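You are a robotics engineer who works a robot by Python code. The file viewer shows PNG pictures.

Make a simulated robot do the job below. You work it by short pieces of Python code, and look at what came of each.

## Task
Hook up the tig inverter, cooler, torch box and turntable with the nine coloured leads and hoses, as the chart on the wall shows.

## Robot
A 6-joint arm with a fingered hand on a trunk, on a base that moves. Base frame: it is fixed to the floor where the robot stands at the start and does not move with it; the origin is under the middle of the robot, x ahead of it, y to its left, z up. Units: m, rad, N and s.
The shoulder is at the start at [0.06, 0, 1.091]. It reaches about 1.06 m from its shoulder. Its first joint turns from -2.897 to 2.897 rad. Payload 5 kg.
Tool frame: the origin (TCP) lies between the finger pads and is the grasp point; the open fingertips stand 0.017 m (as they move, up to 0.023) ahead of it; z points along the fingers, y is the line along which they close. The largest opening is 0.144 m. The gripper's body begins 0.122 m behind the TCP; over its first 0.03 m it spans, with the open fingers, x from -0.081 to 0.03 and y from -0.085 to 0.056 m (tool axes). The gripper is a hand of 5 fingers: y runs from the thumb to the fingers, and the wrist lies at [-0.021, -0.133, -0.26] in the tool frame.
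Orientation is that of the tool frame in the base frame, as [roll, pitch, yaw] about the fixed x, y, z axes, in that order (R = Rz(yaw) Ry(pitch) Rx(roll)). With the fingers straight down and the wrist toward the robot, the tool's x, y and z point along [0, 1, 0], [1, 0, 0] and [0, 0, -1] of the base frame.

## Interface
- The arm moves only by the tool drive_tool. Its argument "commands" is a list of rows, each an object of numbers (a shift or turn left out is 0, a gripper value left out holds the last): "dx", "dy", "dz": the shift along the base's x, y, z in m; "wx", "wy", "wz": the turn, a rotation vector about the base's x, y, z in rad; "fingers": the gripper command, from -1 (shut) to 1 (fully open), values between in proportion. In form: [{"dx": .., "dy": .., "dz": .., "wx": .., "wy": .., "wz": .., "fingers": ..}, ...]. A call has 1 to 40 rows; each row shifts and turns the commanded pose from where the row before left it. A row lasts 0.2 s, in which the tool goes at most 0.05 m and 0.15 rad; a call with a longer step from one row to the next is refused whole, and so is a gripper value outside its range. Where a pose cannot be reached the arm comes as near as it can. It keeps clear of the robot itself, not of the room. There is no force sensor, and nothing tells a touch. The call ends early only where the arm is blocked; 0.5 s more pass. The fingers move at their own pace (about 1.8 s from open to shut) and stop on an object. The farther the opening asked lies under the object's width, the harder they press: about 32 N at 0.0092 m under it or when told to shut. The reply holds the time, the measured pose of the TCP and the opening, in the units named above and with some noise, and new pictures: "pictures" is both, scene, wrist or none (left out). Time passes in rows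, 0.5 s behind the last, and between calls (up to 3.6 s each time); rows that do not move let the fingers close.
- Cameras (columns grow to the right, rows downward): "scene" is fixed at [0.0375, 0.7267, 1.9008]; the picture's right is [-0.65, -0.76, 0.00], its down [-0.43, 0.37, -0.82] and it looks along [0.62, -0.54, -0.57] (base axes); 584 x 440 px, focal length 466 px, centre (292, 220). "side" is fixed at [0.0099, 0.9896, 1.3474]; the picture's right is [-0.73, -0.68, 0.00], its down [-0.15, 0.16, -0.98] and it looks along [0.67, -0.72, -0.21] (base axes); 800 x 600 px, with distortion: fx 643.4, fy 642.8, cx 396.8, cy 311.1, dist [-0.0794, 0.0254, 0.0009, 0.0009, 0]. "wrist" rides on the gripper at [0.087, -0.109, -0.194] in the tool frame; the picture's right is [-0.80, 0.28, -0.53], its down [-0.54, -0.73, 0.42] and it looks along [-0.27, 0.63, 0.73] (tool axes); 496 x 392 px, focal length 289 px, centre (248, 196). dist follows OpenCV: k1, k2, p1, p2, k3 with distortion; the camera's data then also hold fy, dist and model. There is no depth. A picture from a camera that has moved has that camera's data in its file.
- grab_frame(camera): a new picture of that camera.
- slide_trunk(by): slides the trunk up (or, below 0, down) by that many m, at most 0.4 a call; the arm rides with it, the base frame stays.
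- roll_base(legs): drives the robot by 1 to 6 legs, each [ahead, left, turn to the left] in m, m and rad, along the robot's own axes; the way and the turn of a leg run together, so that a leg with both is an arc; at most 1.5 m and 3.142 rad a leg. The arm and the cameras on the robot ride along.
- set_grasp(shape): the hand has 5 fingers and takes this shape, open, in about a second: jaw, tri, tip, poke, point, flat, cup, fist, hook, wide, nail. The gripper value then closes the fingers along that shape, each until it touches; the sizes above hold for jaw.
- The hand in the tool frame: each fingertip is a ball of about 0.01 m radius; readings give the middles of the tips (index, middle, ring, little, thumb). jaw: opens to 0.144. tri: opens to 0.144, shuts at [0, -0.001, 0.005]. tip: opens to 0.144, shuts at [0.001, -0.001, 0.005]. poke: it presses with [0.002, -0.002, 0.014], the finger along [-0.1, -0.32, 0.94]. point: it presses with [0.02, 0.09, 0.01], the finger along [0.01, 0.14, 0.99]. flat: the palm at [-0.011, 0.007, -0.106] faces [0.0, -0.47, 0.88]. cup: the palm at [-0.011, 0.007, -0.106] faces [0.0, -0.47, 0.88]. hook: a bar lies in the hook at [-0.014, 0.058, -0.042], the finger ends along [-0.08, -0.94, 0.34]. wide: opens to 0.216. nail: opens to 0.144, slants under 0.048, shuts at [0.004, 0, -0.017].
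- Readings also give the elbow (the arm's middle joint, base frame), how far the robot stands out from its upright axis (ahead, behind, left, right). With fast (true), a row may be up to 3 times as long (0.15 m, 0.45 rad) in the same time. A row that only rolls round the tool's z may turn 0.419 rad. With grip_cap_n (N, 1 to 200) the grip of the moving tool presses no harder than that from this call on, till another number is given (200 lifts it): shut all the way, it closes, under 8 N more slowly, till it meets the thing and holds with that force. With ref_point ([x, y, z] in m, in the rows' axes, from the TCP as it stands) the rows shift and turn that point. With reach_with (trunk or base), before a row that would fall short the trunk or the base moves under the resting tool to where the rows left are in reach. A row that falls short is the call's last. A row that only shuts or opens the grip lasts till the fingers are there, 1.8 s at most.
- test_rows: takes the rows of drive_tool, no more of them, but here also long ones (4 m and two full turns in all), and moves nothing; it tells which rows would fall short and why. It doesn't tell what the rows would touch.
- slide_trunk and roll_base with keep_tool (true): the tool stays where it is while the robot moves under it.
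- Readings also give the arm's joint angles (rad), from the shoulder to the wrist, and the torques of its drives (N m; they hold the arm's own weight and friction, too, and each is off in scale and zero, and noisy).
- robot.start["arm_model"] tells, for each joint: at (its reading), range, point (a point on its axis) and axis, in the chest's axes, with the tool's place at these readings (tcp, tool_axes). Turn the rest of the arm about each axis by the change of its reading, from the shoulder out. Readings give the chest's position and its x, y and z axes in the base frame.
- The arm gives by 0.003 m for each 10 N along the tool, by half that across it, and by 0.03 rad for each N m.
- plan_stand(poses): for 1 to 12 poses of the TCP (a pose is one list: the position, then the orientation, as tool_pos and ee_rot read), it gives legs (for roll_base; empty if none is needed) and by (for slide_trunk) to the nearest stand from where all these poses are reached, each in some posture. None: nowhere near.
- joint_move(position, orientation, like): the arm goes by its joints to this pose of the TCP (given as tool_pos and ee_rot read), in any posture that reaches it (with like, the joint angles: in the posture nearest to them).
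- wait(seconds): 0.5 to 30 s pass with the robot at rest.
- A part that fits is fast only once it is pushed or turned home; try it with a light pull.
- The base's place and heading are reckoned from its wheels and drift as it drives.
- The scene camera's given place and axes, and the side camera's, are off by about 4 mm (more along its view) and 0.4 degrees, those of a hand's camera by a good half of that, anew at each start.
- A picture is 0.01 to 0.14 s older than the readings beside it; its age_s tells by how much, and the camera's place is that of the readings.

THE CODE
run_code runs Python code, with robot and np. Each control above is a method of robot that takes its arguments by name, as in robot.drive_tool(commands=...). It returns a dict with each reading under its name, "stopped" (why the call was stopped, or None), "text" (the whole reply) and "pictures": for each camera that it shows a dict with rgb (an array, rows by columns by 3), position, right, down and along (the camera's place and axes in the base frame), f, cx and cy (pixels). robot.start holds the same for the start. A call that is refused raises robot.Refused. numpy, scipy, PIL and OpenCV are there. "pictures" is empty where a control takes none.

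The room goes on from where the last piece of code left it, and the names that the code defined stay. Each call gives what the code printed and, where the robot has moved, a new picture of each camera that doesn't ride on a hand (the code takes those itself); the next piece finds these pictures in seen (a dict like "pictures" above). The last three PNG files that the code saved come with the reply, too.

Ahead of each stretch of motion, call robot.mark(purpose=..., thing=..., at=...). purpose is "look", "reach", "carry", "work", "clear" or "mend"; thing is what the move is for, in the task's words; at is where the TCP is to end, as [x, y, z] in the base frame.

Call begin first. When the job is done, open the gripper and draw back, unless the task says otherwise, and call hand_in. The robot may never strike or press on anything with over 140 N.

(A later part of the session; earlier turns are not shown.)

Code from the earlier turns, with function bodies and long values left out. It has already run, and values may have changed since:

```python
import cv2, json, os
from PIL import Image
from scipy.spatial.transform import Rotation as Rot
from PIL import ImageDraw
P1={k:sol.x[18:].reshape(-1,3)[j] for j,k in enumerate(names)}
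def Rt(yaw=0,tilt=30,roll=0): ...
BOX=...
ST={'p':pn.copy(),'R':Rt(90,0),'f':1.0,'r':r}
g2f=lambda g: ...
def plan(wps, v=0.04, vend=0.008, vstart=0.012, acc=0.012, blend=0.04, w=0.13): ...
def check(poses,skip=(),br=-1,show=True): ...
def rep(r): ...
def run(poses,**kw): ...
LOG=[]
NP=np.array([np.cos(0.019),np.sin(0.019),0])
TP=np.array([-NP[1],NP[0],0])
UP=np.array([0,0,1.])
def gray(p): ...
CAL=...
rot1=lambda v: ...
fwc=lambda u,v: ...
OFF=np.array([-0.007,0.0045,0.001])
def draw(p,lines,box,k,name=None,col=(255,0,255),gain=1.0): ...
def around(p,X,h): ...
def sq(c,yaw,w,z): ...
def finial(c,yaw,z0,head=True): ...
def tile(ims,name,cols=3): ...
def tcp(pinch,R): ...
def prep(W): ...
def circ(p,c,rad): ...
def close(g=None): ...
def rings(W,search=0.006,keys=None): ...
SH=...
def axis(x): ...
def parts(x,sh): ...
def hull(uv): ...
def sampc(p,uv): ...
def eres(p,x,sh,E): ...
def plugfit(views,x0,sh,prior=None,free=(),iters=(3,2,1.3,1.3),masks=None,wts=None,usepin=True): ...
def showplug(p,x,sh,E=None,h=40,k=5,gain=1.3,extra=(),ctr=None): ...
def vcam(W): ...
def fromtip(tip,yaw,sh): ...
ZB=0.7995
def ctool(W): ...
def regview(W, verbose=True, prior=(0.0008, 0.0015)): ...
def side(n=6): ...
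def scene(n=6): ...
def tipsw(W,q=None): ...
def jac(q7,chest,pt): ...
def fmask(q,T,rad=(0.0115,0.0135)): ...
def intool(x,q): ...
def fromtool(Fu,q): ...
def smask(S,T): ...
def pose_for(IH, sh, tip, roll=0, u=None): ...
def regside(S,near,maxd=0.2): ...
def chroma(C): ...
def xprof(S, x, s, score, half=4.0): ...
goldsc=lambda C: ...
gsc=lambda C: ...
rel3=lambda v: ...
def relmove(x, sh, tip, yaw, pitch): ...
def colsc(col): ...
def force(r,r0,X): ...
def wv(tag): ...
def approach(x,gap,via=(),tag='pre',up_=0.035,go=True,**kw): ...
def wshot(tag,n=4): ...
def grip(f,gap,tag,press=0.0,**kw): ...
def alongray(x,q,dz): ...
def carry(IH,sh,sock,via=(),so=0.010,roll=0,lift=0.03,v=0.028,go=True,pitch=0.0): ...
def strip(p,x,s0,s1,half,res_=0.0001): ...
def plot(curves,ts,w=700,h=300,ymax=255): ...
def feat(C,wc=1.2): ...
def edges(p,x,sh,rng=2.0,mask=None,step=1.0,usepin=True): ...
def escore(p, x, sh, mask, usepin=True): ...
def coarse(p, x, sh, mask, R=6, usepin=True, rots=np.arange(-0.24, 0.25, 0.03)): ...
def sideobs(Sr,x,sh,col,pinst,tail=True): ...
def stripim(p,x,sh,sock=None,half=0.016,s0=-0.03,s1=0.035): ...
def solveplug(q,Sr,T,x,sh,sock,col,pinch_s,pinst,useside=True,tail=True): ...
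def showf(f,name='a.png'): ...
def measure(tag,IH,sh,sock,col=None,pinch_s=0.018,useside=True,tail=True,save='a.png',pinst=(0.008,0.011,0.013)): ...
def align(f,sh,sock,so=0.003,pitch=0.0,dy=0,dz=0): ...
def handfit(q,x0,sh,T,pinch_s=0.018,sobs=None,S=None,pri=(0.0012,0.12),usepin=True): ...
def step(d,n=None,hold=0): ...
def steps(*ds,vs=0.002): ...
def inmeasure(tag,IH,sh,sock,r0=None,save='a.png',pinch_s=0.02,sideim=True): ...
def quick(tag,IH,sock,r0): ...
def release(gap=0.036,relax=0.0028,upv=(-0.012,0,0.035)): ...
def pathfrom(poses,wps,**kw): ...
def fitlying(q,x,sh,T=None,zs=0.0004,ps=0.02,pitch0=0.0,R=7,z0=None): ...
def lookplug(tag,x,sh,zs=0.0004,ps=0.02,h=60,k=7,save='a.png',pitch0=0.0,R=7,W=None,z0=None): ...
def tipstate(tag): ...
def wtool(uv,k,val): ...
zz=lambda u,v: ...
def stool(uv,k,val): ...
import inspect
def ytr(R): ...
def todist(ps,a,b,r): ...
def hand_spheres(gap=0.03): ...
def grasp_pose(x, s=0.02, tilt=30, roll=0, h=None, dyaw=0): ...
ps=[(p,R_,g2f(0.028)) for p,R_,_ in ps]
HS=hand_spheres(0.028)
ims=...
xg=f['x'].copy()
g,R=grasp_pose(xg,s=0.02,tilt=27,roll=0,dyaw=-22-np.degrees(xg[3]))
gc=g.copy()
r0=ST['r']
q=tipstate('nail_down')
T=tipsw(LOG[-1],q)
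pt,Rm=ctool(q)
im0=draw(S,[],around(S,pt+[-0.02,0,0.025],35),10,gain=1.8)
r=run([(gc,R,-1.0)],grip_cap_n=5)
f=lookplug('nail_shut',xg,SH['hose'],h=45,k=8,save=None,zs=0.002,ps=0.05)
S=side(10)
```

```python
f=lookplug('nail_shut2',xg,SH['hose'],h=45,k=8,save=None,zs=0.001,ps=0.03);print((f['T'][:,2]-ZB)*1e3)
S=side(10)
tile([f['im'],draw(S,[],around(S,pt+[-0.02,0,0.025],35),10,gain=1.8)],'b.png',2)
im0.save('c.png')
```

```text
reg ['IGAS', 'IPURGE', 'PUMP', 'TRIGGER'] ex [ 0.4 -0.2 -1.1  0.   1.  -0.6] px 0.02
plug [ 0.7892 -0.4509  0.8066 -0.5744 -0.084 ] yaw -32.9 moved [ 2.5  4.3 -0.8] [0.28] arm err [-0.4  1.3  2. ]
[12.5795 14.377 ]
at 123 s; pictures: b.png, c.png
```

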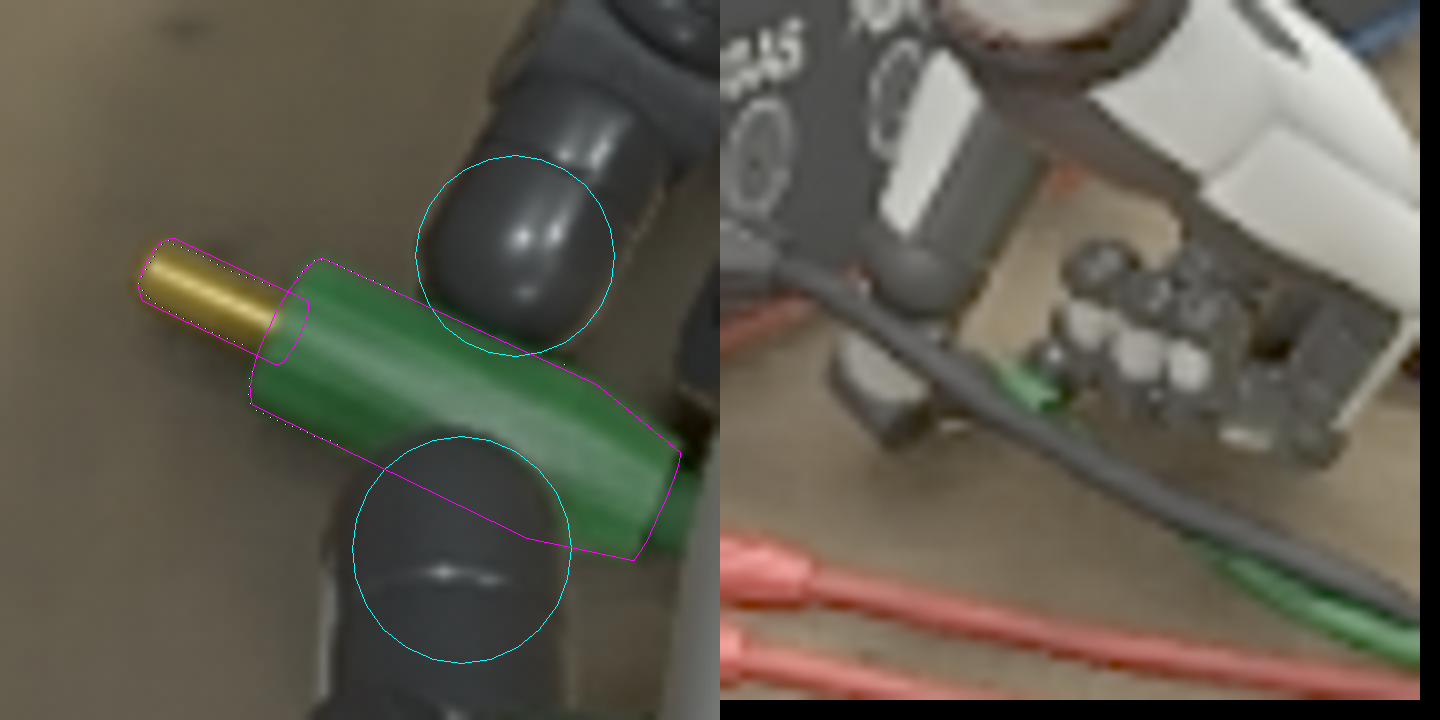

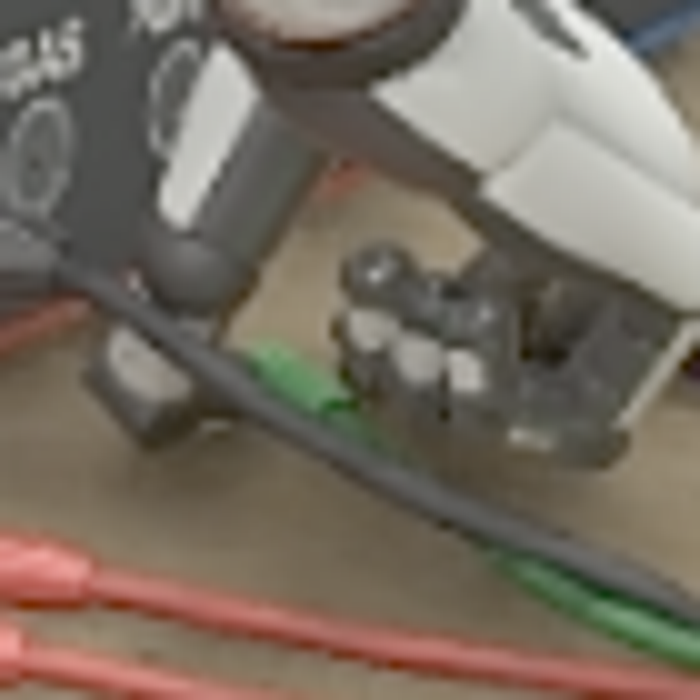

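```python
robot.mark(purpose='carry',thing='green hose plug to the inverter GAS socket',at=[0.803,-0.435,0.845])
IH0=intool(f['x'],f['q'])
r=run([(gc+[0,0,0.008],R,-1.0),(gc+[0,0,0.016],R,-1.0)]);print(r['fingertips'])
ims=[]
def hshot(tag,IH,sh,n=1):
    W=wshot(tag,n);prep(W);q=regview(W,False);T=tipsw(W,q);x=fromtool(IH,q);f=handfit(q,x,sh,T,0.02);f['q']=q;f['T']=T;f['IH']=intool(f['x'],q)
    print(tag,'IH',(f['IH'][0]*1e3).round(1),f['IH'][1].round(3),'pitch %.1f'%np.degrees(f['x'][4]),f['rms'],np.array(ST['r']['fingertips'])[[0,4]].tolist())
    f['im']=showplug(q,x,sh,None,h=45,k=6,extra=[circ(q,t,0.01) for t in T]);return f
print('IH0',(IH0[0]*1e3).round(1),IH0[1].round(3))
f1=hshot('nail_lift',IH0,SH['hose']);ims.append(f1['im'])
S=side(4);ims.append(draw(S,[],around(S,pt+[-0.02,0,0.04],30),9,gain=1.8))
tile(ims,'a.png',2)
```

```text
t 124.3 pos [0.7745, -0.4429, 0.8113] err mm [0.1 1.7 0.5] rot err [-0.001 -0.001  0.002] gap 0.0082 stopped None
[[0.0051, 0.0144, -0.0147], [-0.0118, -0.0056, -0.0797], [-0.0363, -0.0083, -0.0895], [-0.0518, -0.0092, -0.0982], [0.0025, -0.0183, -0.0178]]
IH0 [19.6  1.3 -1.2] [0.836 0.189 0.515]
nail_lift IH [18.5  0.8 -0.1] [0.797 0.181 0.576] pitch -8.7 [0.11] [[0.0051, 0.0144, -0.0147], [0.0025, -0.0183, -0.0178]]
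at 124 s; pictures: scene, side, a.png
```

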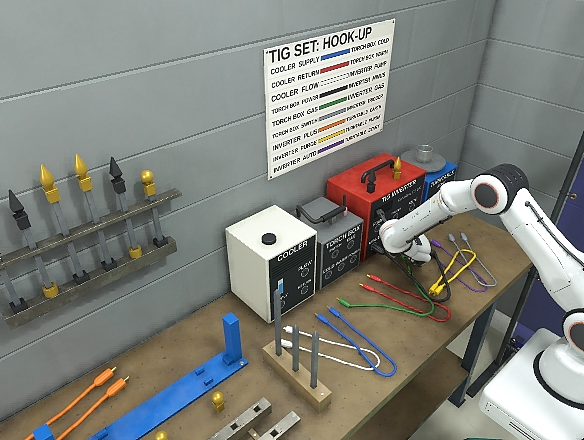

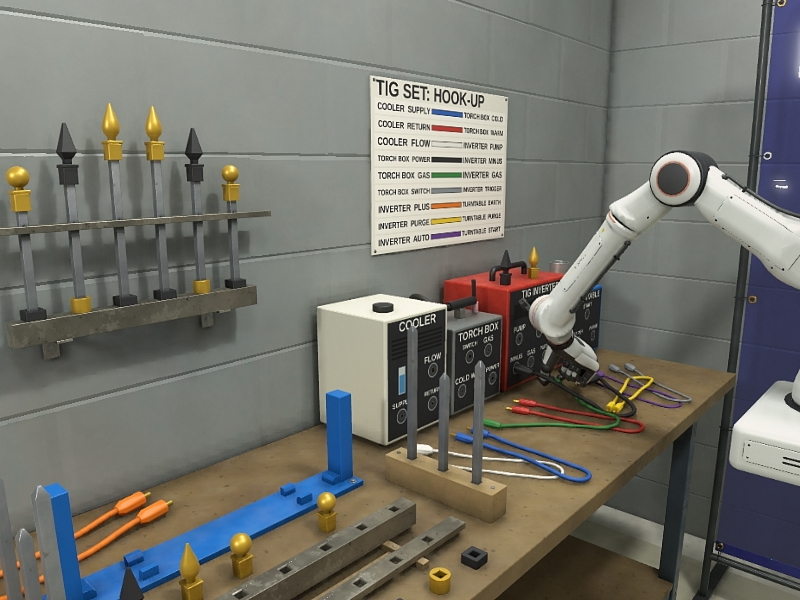

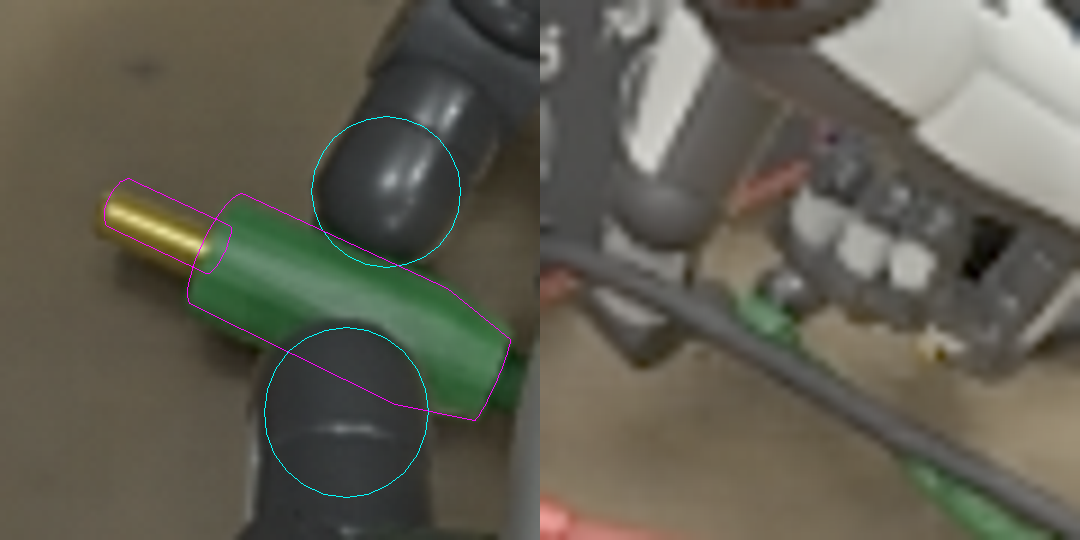

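```python
def diffshift(W1,W2,box=(195,235,232,275)):
    a=cv2.GaussianBlur(W1['f32'],(0,0),0.6);b=cv2.GaussianBlur(W2['f32'],(0,0),0.6)
    ga=(a[...,0]-a[...,2])[box[1]:box[3],box[0]:box[2]];gb=(b[...,0]-b[...,2])[box[1]:box[3],box[0]:box[2]]
    return cv2.phaseCorrelate(ga.astype(np.float64),gb.astype(np.float64))
f2=hshot('nail_l2',f1['IH'],SH['hose'])
r=run([(ST['p'],R,-1.0)],grip_cap_n=200);print(r['fingertips'])
f3=hshot('nail_l3',f2['IH'],SH['hose'])
r=robot.wait(seconds=2);rep(r)
f4=hshot('nail_l4',f3['IH'],SH['hose'])
tile([f2['im'],f3['im'],f4['im']],'a.png',3)
```

```text
nail_l2 IH [18.1  1.   0.3] [0.781 0.196 0.593] pitch -10.0 [0.1] [[0.0051, 0.0144, -0.0147], [0.0025, -0.0183, -0.0178]]
t 125.0 pos [0.7745, -0.4417, 0.8113] err mm [0.1 2.9 0.5] rot err [-0.001 -0.001  0.002] gap 0.0059 stopped None
[[0.0058, 0.0125, -0.015], [-0.0124, -0.0031, -0.082], [-0.0358, -0.0071, -0.0905], [-0.0517, -0.0069, -0.0988], [0.0029, -0.0166, -0.0175]]
nail_l3 IH [18.5  0.3 -0.1] [0.801 0.178 0.572] pitch -8.3 [0.13] [[0.0058, 0.0125, -0.015], [0.0029, -0.0166, -0.0175]]
t 127.0 pos [0.7745, -0.4417, 0.8113] err mm [0.1 2.9 0.5] rot err [-0.001 -0.001  0.002] gap 0.0052 stopped None
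nail_l4 IH [19.2 -0.5 -0.9] [0.837 0.14  0.53 ] pitch -5.3 [0.11] [[0.0039, 0.0121, -0.0149], [0.0029, -0.0164, -0.0172]]
at 127 s; pictures: scene, side, a.png
```

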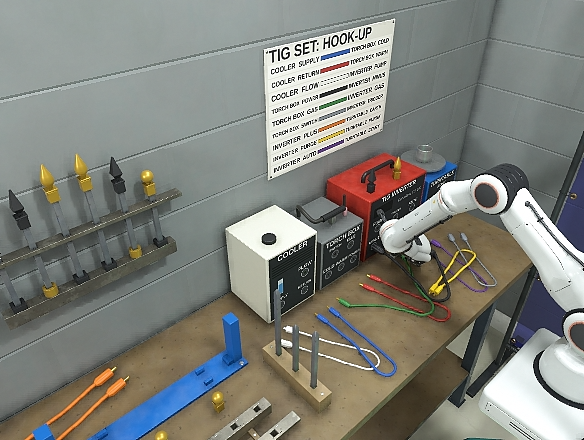

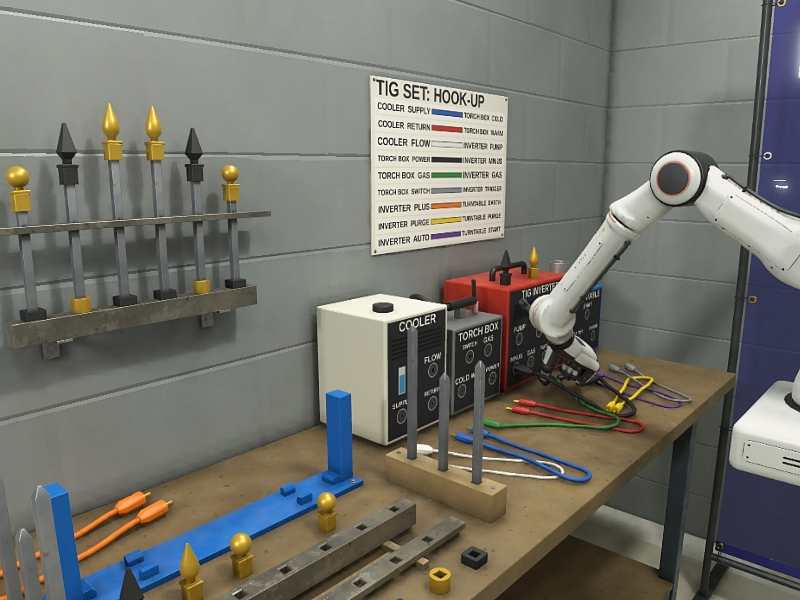

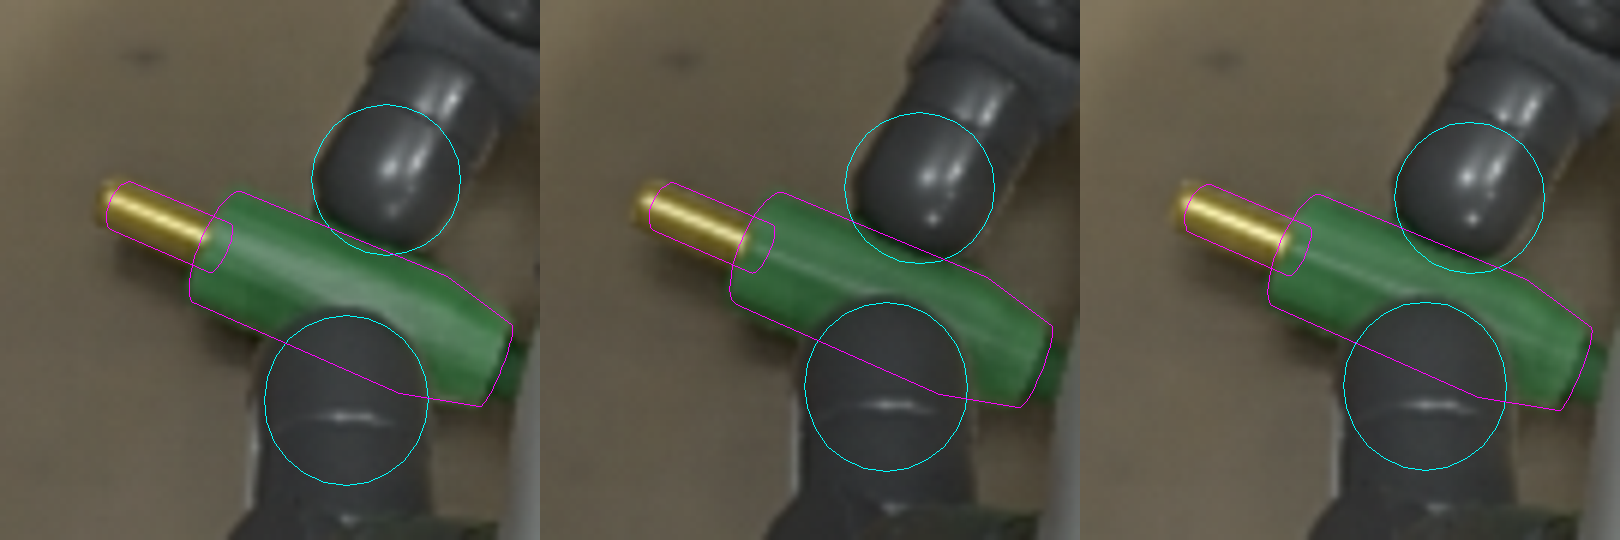

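```python
ims=[]
for W in LOG[-6:]:
    print(W['tag'],W['r']['time'],W['r']['finger_gap'])
    im=Image.fromarray(np.clip(255*(W['f32']/255)**(1/1.3),0,255).astype(np.uint8)).crop((185,215,285,300)).resize((500,425),Image.BICUBIC);d=ImageDraw.Draw(im)
    for u in range(0,500,50):
        for v in range(0,425,50):d.point((u,v),fill=(255,0,255));d.point((u+1,v),fill=(255,0,255));d.point((u,v+1),fill=(255,0,255))
    ims.append(im)
tile(ims,'a.png',3)
for a,b in zip(LOG[-6:-1],LOG[-5:]):print(diffshift(a,b,(190,235,222,267)))
S=side(10);draw(S,[],around(S,pt+[-0.0,0,0.035],25),16,'b.png',gain=1.8)
```

```text
nail_shut 123.4 0.0096
nail_shut2 123.4 0.0096
nail_lift 124.3 0.0082
nail_l2 124.3 0.0082
nail_l3 125.0 0.0059
nail_l4 127.0 0.0052
((0.05492109581316562, -0.01920795685460064), 0.9932844120994322)
((-0.12882735980961613, 0.7918062719041981), 0.8646682958741674)
((0.02251768763278328, -0.028500164164334763), 0.970922877544984)
((-0.05108417143686239, 0.17031212095219672), 0.9293180891407221)
((-0.11996217146600685, 0.42461788268628275), 0.990614261230653)
at 127 s; pictures: a.png, b.png
```

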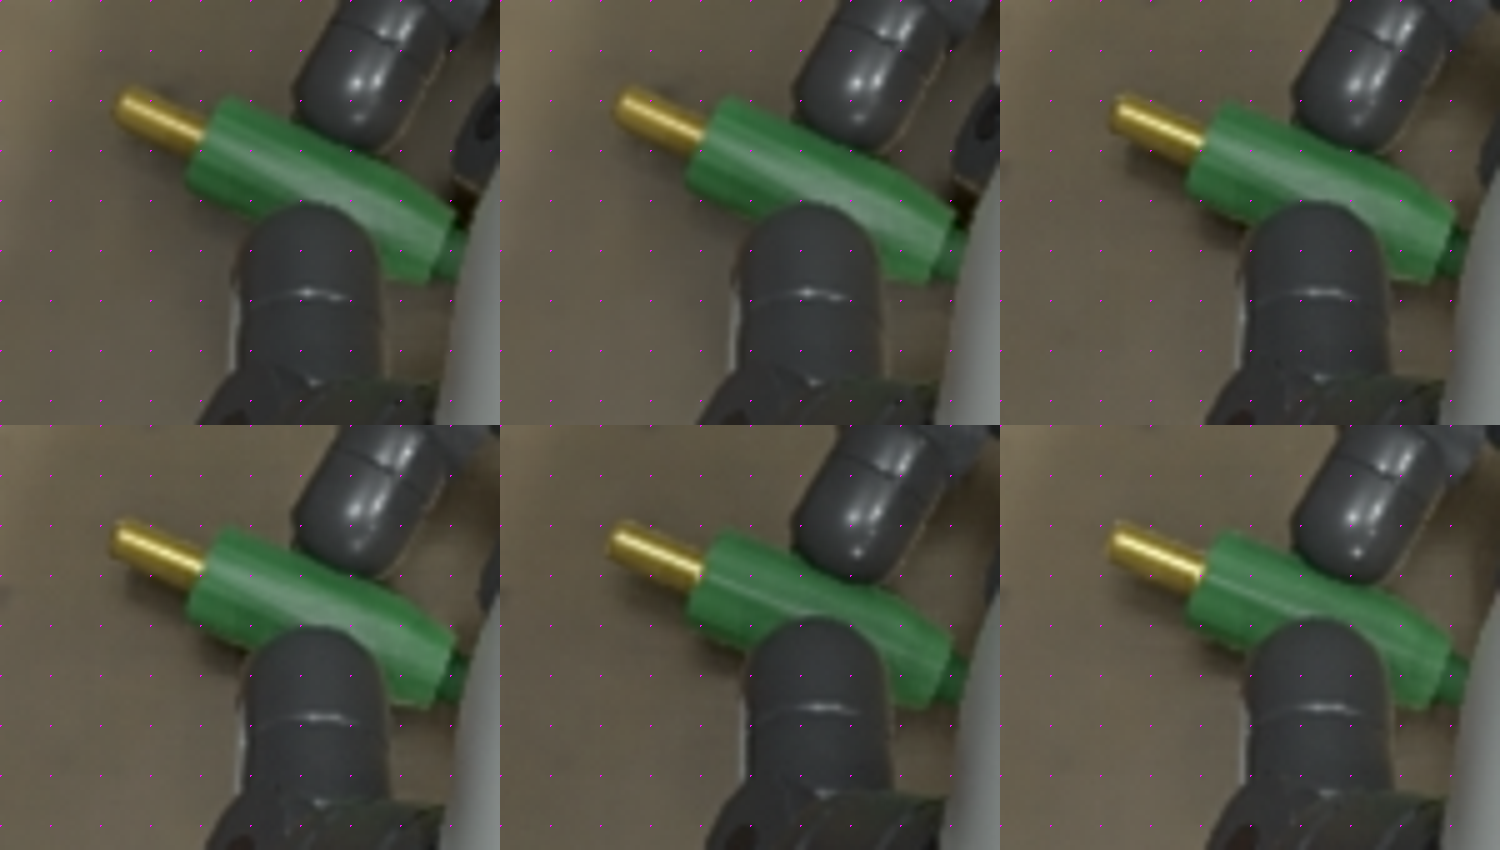

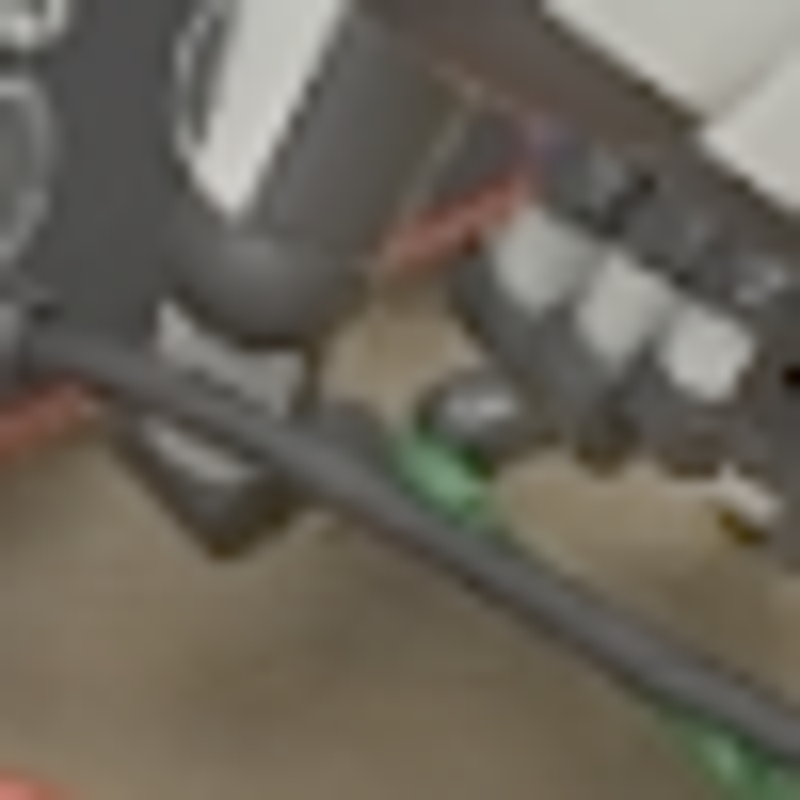

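```python
r=robot.wait(seconds=2.5);rep(r)
f5=hshot('nail_l5',f4['IH'],SH['hose']);print(diffshift(LOG[-2],LOG[-1],(190,235,222,267)))
def crop(W,box=(185,215,285,300),k=5):
    im=Image.fromarray(np.clip(255*(W['f32']/255)**(1/1.3),0,255).astype(np.uint8)).crop(box);im=im.resize((im.width*k,im.height*k),Image.BICUBIC);d=ImageDraw.Draw(im)
    for u in range(0,im.width,50):
        for v in range(0,im.height,50):d.point((u,v),fill=(255,0,255));d.point((u+1,v),fill=(255,0,255));d.point((u,v+1),fill=(255,0,255))
    return im
tile([crop(LOG[-2]),crop(LOG[-1])],'a.png',2)
```

```text
t 129.5 pos [0.7745, -0.4417, 0.8113] err mm [0.1 2.9 0.5] rot err [-0.001 -0.001  0.002] gap 0.0052 stopped None
nail_l5 IH [19.6 -0.6 -1.3] [0.85  0.121 0.513] pitch -4.1 [0.14] [[0.0039, 0.0121, -0.0149], [0.0029, -0.0164, -0.0172]]
((-0.021298392989805848, -0.07084251476781134), 0.994889870687344)
at 130 s; pictures: scene, side, a.png
```

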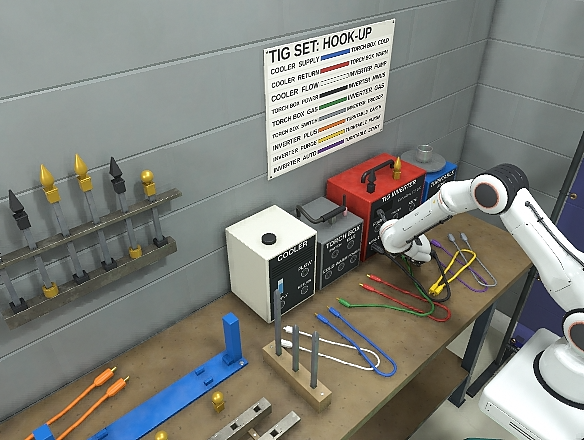

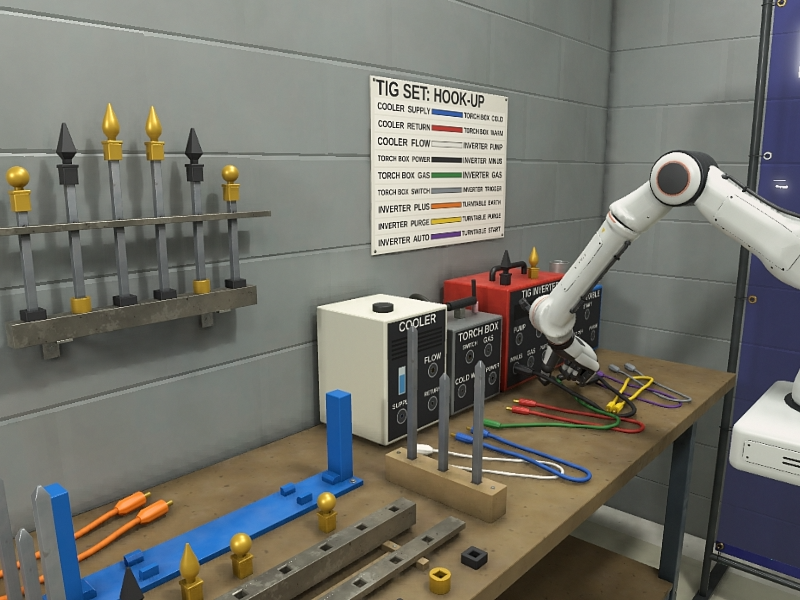

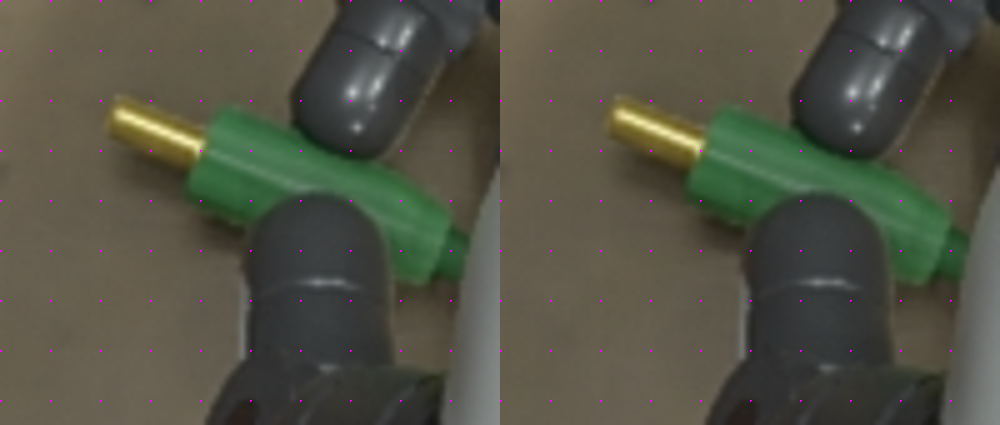

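```python
q=f5['q'];pt,Rm=ctool(q);S=side(8)
Image.fromarray(LOG[-1]['rgb']).crop((170,200,330,360)).resize((800,800),Image.BICUBIC).save('b.png')
tips=np.array(ST['r']['fingertips'])[[0,4]]
ip=np.array([0.002,tips[1,1]-0.03,-0.021]);mc=np.array([0.004,-0.045,-0.068])
ex=lambda cam:[circ(cam,Rm@c+pt,r_) for c,r_ in[(tips[0],0.01),(tips[1],0.011),(ip,0.013),(mc,0.015)]]
tile([draw(S,ex(S),around(S,pt+[-0.0,0,0.035],25),14,gain=1.8),draw(q,ex(q),(170,200,330,375),4,gain=1.8)],'a.png',2)
IH=f5['IH']
def vis(p,R,IH,sh,cam,ss=(0.015,0.010,0.005,0.0,-0.005,-0.035,-0.045,-0.06)):
    HS=[(tips[1]*(1-s)+ip*s,0.011+0.002*s) for s in np.linspace(0,1,4)]+[(ip*(1-s)+mc*s,0.013+0.002*s) for s in np.linspace(0,1,6)]+[(h[:3],h[3]) for h in hand_spheres(0.01)[14:]]
    out=[]
    for s in ss:
        X=p+R@(IH[0]+IH[1]*s);d=cam['position']-X;d/=np.linalg.norm(d)
        out.append(min(np.linalg.norm((R@c+p-X)-max(0,(R@c+p-X)@d)*d)-r_ for c,r_ in HS))
    return (np.array(out)*1e3).round(1)
for roll in(-20,-10,0,10,20,30):
    p_,R_=pose_for(IH,SH['hose'],P1['IGAS']-NP*0.010,roll=roll);print(roll,ytr(R_),vis(p_,R_,IH,SH['hose'],S));p2,R2=pose_for(IH,SH['hose'],P1['IGAS']+NP*0.02,roll=roll);check([(p2,R2,-1)]);print(todist([(p2,R2,g2f(0.028))],P1['MINUS'],P1['MINUS']-NP*0.045,0.012))
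```

```text
-20 [  8.2  28.6 -19.9] [13.1  9.   4.9  1.  -3.3  0.4  6.2 15. ]
rows 1 clear (0.003, 'inv', 0, 0) J4 1.49..1.49 J5 -0.97..-0.97 J6 0.22..0.22 elbow>=1.71 maxstep 0.00
0.0019
-10 [  7.9  29.9 -10. ] [10.8  6.7  2.7 -1.2 -4.8  3.1 10.9 16.7]
rows 1 clear (0.003, 'inv', 0, 0) J4 1.48..1.48 J5 -0.75..-0.75 J6 0.14..0.14 elbow>=1.72 maxstep 0.00
0.0045
0 [ 7.8 31.1 -0.1] [ 8.2  4.2  0.3 -3.3 -6.9  4.8 13.5 16.7]
rows 1 clear (0.003, 'inv', 0, 0) J4 1.53..1.53 J5 -0.53..-0.53 J6 0.02..0.02 elbow>=1.72 maxstep 0.00
0.0087
10 [ 7.9 32.3  9.9] [ 7.1  2.8 -1.4 -5.7 -9.8  5.  13.8 16.7]
rows 1 clear (0.0029, 'inv', 0, 0) J4 1.72..1.72 J5 -0.32..-0.32 J6 -0.24..-0.24 elbow>=1.69 maxstep 0.00
0.0149
20 [ 8.2 33.6 19.8] [ 9.3  5.4  1.8 -1.4 -3.7  5.2 13.9 16.7]
rows 1 clear (0.003, 'inv', 0, 0) J4 2.46..2.46 J5 -0.18..-0.18 J6 -1.02..-1.02 elbow>=1.65 maxstep 0.00
0.0223
30 [ 8.8 35.1 29.7] [13.8 10.5  7.5  4.8  2.2  5.6 13.9 16.7]
rows 1 clear (0.003, 'inv', 0, 0) J4 -2.77..-2.77 J5 -0.26..-0.26 J6 -1.99..-1.99 elbow>=1.60 maxstep 0.00
0.0301
at 130 s; pictures: b.png, a.png
```

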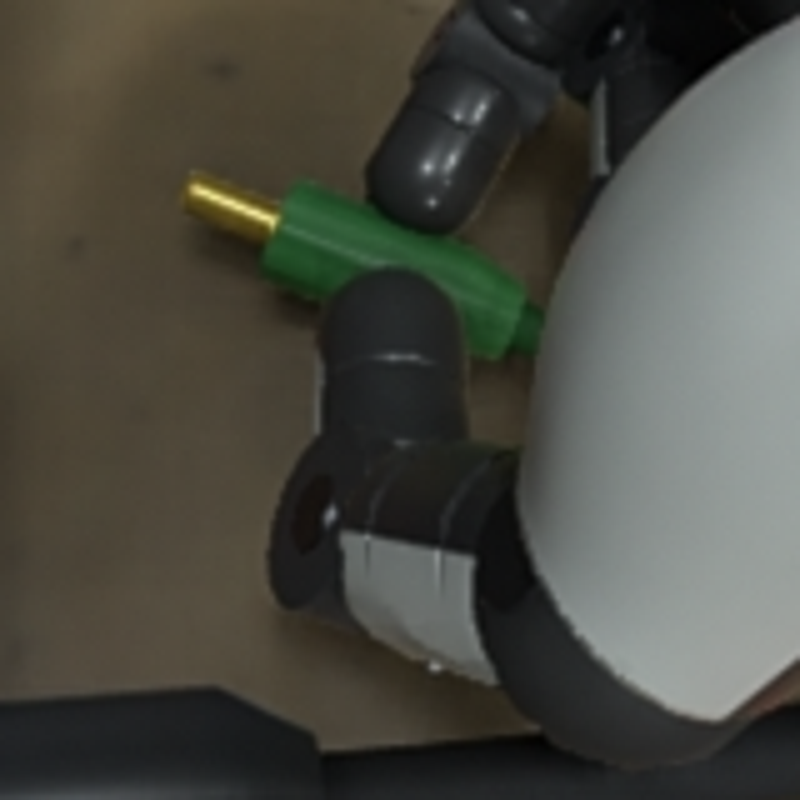

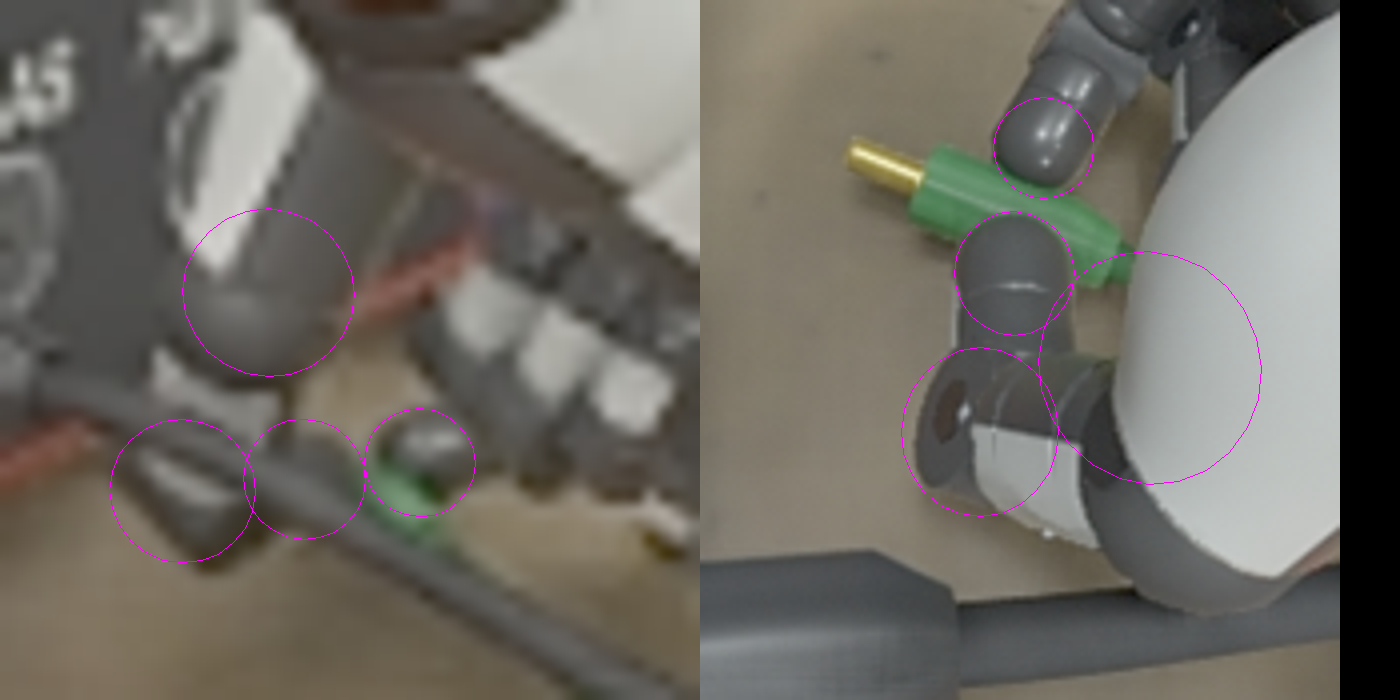

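```python
src=inspect.getsource(hand_spheres).replace("ti=(0.002,-h-0.024,-0.028);tm=(0.004,-0.036-0.5*h,-0.07)","ti=(0.002,-h-0.030,-0.021);tm=(0.004,-0.046-0.7*h,-0.056)").replace("0.010,0.012,3);cap(ti,tm,0.012,0.015,3)","0.011,0.013,3);cap(ti,tm,0.013,0.014,3)")
exec(src)
sh=SH['hose'];x=alongray(f5['x'],f5['q'],-0.002);IH=intool(x,f5['q']);print(IH)
r=carry(IH,sh,'IGAS',roll=12,lift=0.015,so=0.010)
f=measure('so_IGAS4',IH,sh,'IGAS','green',pinch_s=0.021,pinst=(0.010,0.012,0.014))
```

```text
(array([0.0189, 0.0005, 0.0006]), array([0.8499, 0.1214, 0.5128]))
rows 9 clear (0.033, 'inv', 64, 0) J4 1.43..2.10 J5 -0.82..-0.27 J6 -0.13..0.03 elbow>=1.71 maxstep 0.18
t 132.1 pos [0.8027, -0.4324, 0.8505] err mm [-0.1  2.   1. ] rot err [0.001 0.004 0.001] gap 0.0053 stopped None
reg ['MINUS', 'IGAS', 'IPURGE', 'PUMP', 'TRIGGER', 'AUTO'] ex [ 0.9 -0.2 -1.  -0.7  0.6 -0.5] px 0.06
wrist only [-9.1  2.7  4.9] [1.3 7.2] [0.09] 68.5
with side  [-9.6  3.9  9.2] [ 3.4 14.9] [0.09] 70.0 [0.06, 0.03, -0.0, 0.0, -0.73]
tool tilt 31.8 fingers [[0.0059, 0.012, -0.0149], [0.0029, -0.0164, -0.0172]] arm err [0.  1.6 0.2]
at 132 s; pictures: scene, side, a.png
```

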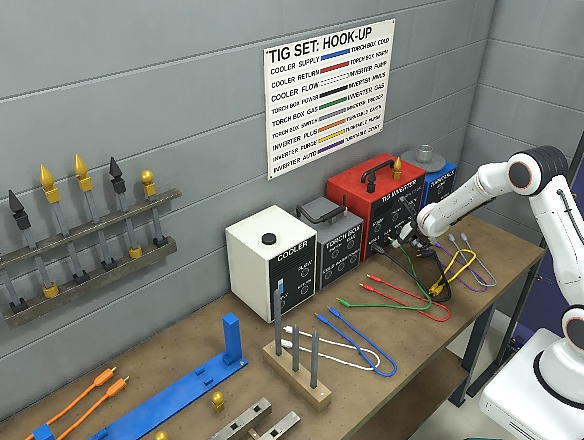

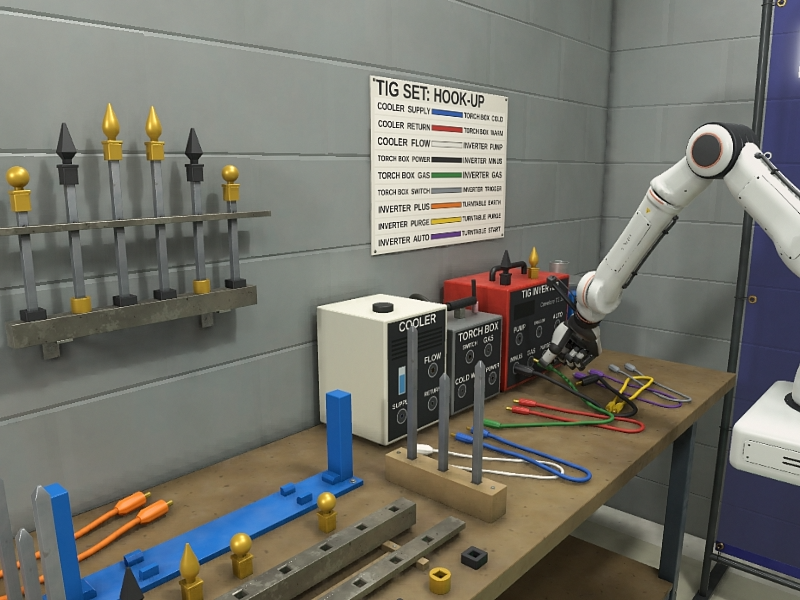

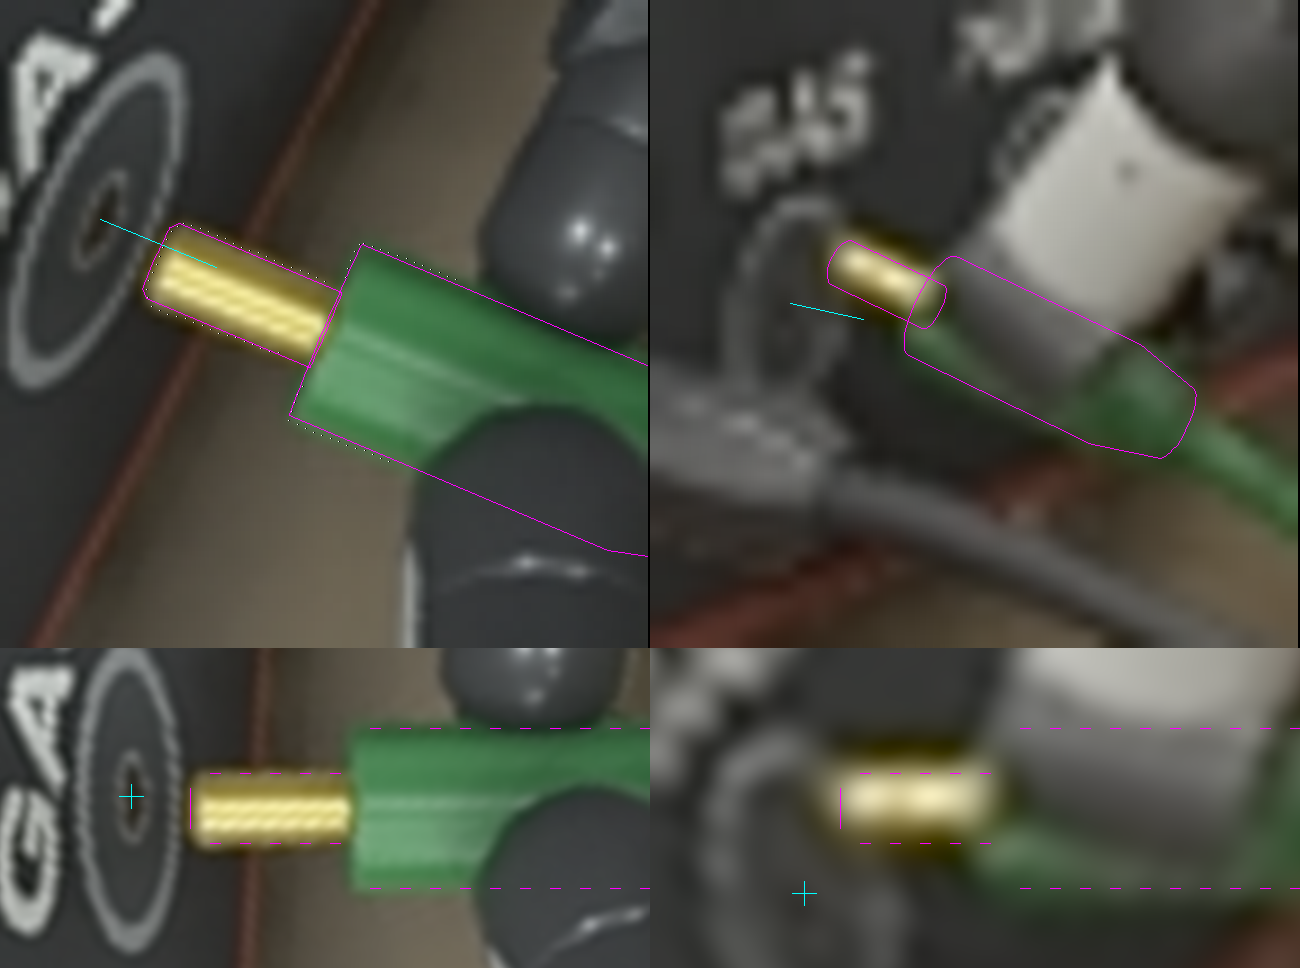

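```python
print(f['IH'],IH)
tile([crop(LOG[-2]),crop(LOG[-1])],'b.png',2)
BOX['finB']=([0.88,-0.385,1.06],[0.912,-0.353,1.17]);BOX['finG']=([0.88,-0.52,1.06],[0.912,-0.487,1.19])
for pitch in(0,0.05,0.1):
  for droll in(0,5,8):
    p,R=relmove(f['x'],sh,P1['IGAS']+NP*0.021,CAL['ang'],pitch)
    dR=rot1(NP*np.radians(droll));t=P1['IGAS']+NP*0.021;p=t+dR@(p-t);R=dR@R
    HS=hand_spheres(0.01);Cc=HS[-5:,:3]@R.T+p
    print(pitch,droll,ytr(R),Cc[0].round(3));check([(p,R,-1)])
    print([ (k,round(float((np.linalg.norm(np.maximum(0,np.maximum(np.array(BOX[k][0])-(Cc-OFF),Cc-OFF-np.array(BOX[k][1]))),axis=1)-HS[-5:,3]).min()),4)) for k in('inv','finB','finG')])
S=f['S'];draw(S,[circ(S,ctool(f['q'])[1]@h[:3]+ctool(f['q'])[0],h[3]) for h in hand_spheres(0.01)[-5:]],around(S,f['q']['position'],40),10,'a.png',gain=1.5)
```

```text
(array([ 0.0223, -0.0018, -0.0027]), array([0.9555, 0.0086, 0.2949])) (array([0.0189, 0.0005, 0.0006]), array([0.8499, 0.1214, 0.5128]))
0 0 [ 1.4 17.4 12.8] [ 0.853 -0.376  1.079]
rows 1 clear (-0.0106, 'inv', 63, 0) J4 2.65..2.65 J5 -0.68..-0.68 J6 -1.01..-1.01 elbow>=1.44 maxstep 0.00
[('inv', -0.0106), ('finB', -0.003), ('finG', 0.0864)]
0 5 [ 1.4 17.4 17.8] [ 0.854 -0.395  1.084]
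rows 1 clear (-0.0063, 'inv', 63, 0) J4 2.83..2.83 J5 -0.67..-0.67 J6 -1.18..-1.18 elbow>=1.42 maxstep 0.00
[('inv', -0.0063), ('finB', -0.0029), ('finG', 0.0672)]
0 8 [ 1.4 17.5 20.8] [ 0.854 -0.407  1.085]
rows 1 clear (-0.0046, 'inv', 63, 0) J4 2.94..2.94 J5 -0.68..-0.68 J6 -1.28..-1.28 elbow>=1.40 maxstep 0.00
[('inv', -0.0046), ('finB', 0.0033), ('finG', 0.0557)]
0.05 0 [ 2.  20.3 12.9] [ 0.842 -0.376  1.079]
rows 1 clear (-0.011, 'inv', 63, 0) J4 2.57..2.57 J5 -0.60..-0.60 J6 -0.95..-0.95 elbow>=1.50 maxstep 0.00
[('inv', -0.011), ('finB', 0.0087), ('finG', 0.0884)]
0.05 5 [ 2.1 20.4 17.9] [ 0.843 -0.396  1.083]
rows 1 clear (-0.007, 'inv', 63, 0) J4 2.77..2.77 J5 -0.58..-0.58 J6 -1.14..-1.14 elbow>=1.47 maxstep 0.00
[('inv', -0.007), ('finB', 0.0093), ('finG', 0.0699)]
0.05 8 [ 2.1 20.5 20.9] [ 0.843 -0.408  1.085]
rows 1 clear (-0.0053, 'inv', 63, 0) J4 2.89..2.89 J5 -0.59..-0.59 J6 -1.26..-1.26 elbow>=1.46 maxstep 0.00
[('inv', -0.0053), ('finB', 0.0135), ('finG', 0.0588)]
0.1 0 [ 2.7 23.3 12.9] [ 0.831 -0.377  1.077]
rows 1 clear (-0.0055, 'inv', 63, 0) J4 2.46..2.46 J5 -0.52..-0.52 J6 -0.87..-0.87 elbow>=1.54 maxstep 0.00
[('inv', -0.0055), ('finB', 0.0197), ('finG', 0.0915)]
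0.1 5 [ 2.7 23.4 17.9] [ 0.832 -0.396  1.081]
rows 1 clear (-0.003, 'inv', 63, 0) J4 2.68..2.68 J5 -0.49..-0.49 J6 -1.09..-1.09 elbow>=1.52 maxstep 0.00
[('inv', -0.003), ('finB', 0.0216), ('finG', 0.0738)]
0.1 8 [ 2.8 23.5 20.9] [ 0.832 -0.408  1.083]
rows 1 clear (-0.0019, 'inv', 63, 0) J4 2.83..2.83 J5 -0.49..-0.49 J6 -1.23..-1.23 elbow>=1.51 maxstep 0.00
[('inv', -0.0019), ('finB', 0.0248), ('finG', 0.0633)]
at 132 s; pictures: b.png, a.png
```

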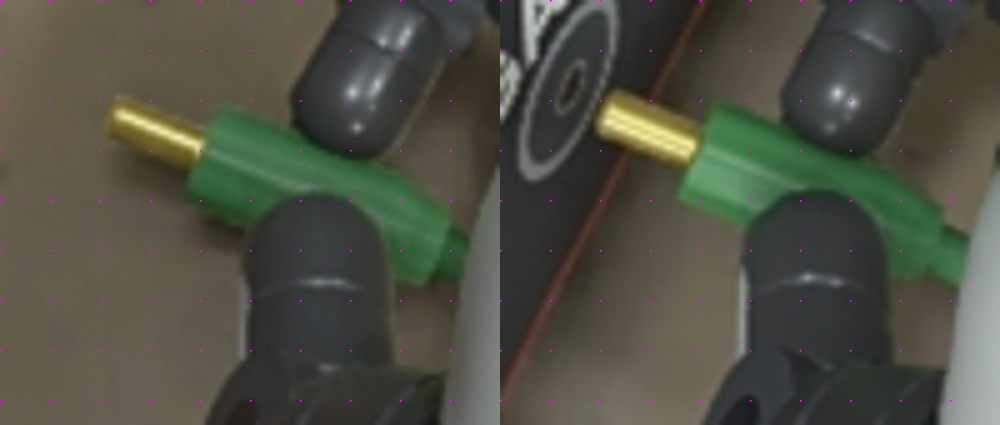

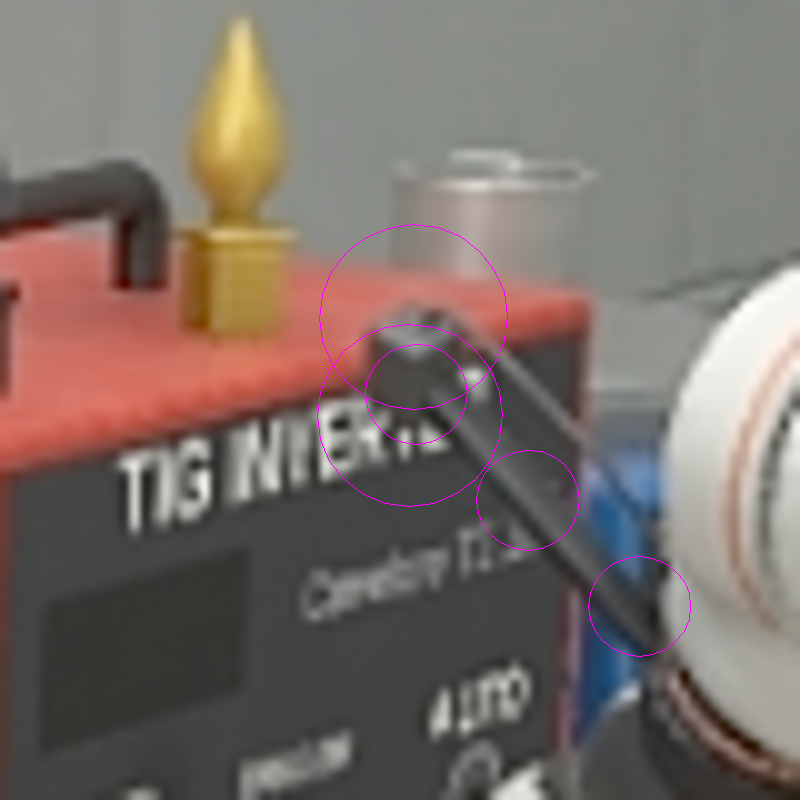

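```python
src=src.replace("cap((0.087,-0.109,-0.194),(0.095,-0.128,-0.216),0.022,0.022,2)","cap((0.089,-0.114,-0.2),(0.091,-0.119,-0.206),0.017,0.017,2)").replace("(0.02,-0.085,-0.19),0.012,0.012,3)","(0.02,-0.085,-0.19),0.009,0.011,3)");exec(src)
def align(f,sh,sock,so=0.003,pitch=0.0,dy=0,dz=0,droll=0,go=True):
    t=P1[sock]-NP*so+TP*dy+UP*dz;p,R=relmove(f['x'],sh,t,CAL['ang'],pitch)
    dR=rot1(NP*np.radians(droll));p=t+dR@(p-t);R=dR@R
    room=(t-f['tip'])@NP;ang=np.linalg.norm(Rot.from_matrix(R@ST['R'].T).as_rotvec())
    ps=plan([(p-NP*max(0.0,min(0.004,room*0.6)),R,None),(p,R,None,0.002)],v=0.004,vstart=0.003,vend=0.0015,w=0.03 if ang<0.1 else 0.05,blend=0.001)
    check(ps+[(p+NP*(so+sh['lp']+0.004),R,-1)])
    if go:return run(ps)
r=align(f,sh,'IGAS',so=0.005,pitch=0.035,droll=3)
f=measure('near_IGAS4',f['IH'],sh,'IGAS','green',pinch_s=0.021,pinst=(0.008,0.011,0.013));print(f['IH'])
```

```text
rows 8 clear (0.0041, 'inv', 63, 7) J4 1.88..2.70 J5 -0.61..-0.29 J6 -1.08..-0.42 elbow>=1.47 maxstep 0.25
t 134.2 pos [0.8043, -0.4345, 0.8505] err mm [0.3 1.2 2.5] rot err [-0.     0.005 -0.002] gap 0.0039 stopped None
wrist only [-6.  -3.3  5.1] [-3.2  6.9] [0.06] 43.7
with side  [-6.  -3.3  2.5] [-2.9  3.3] [0.08] 45.5 [-0.18, 0.09, 0.08, 0.05, -0.21]
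tool tilt 18.7 fingers [[0.0046, 0.0119, -0.015], [0.0029, -0.0164, -0.0172]] arm err [0.2 0.2 2.1]
(array([ 0.0216, -0.0008, -0.0035]), array([0.9642, 0.0464, 0.261 ]))
at 134 s; pictures: scene, side, a.png
```

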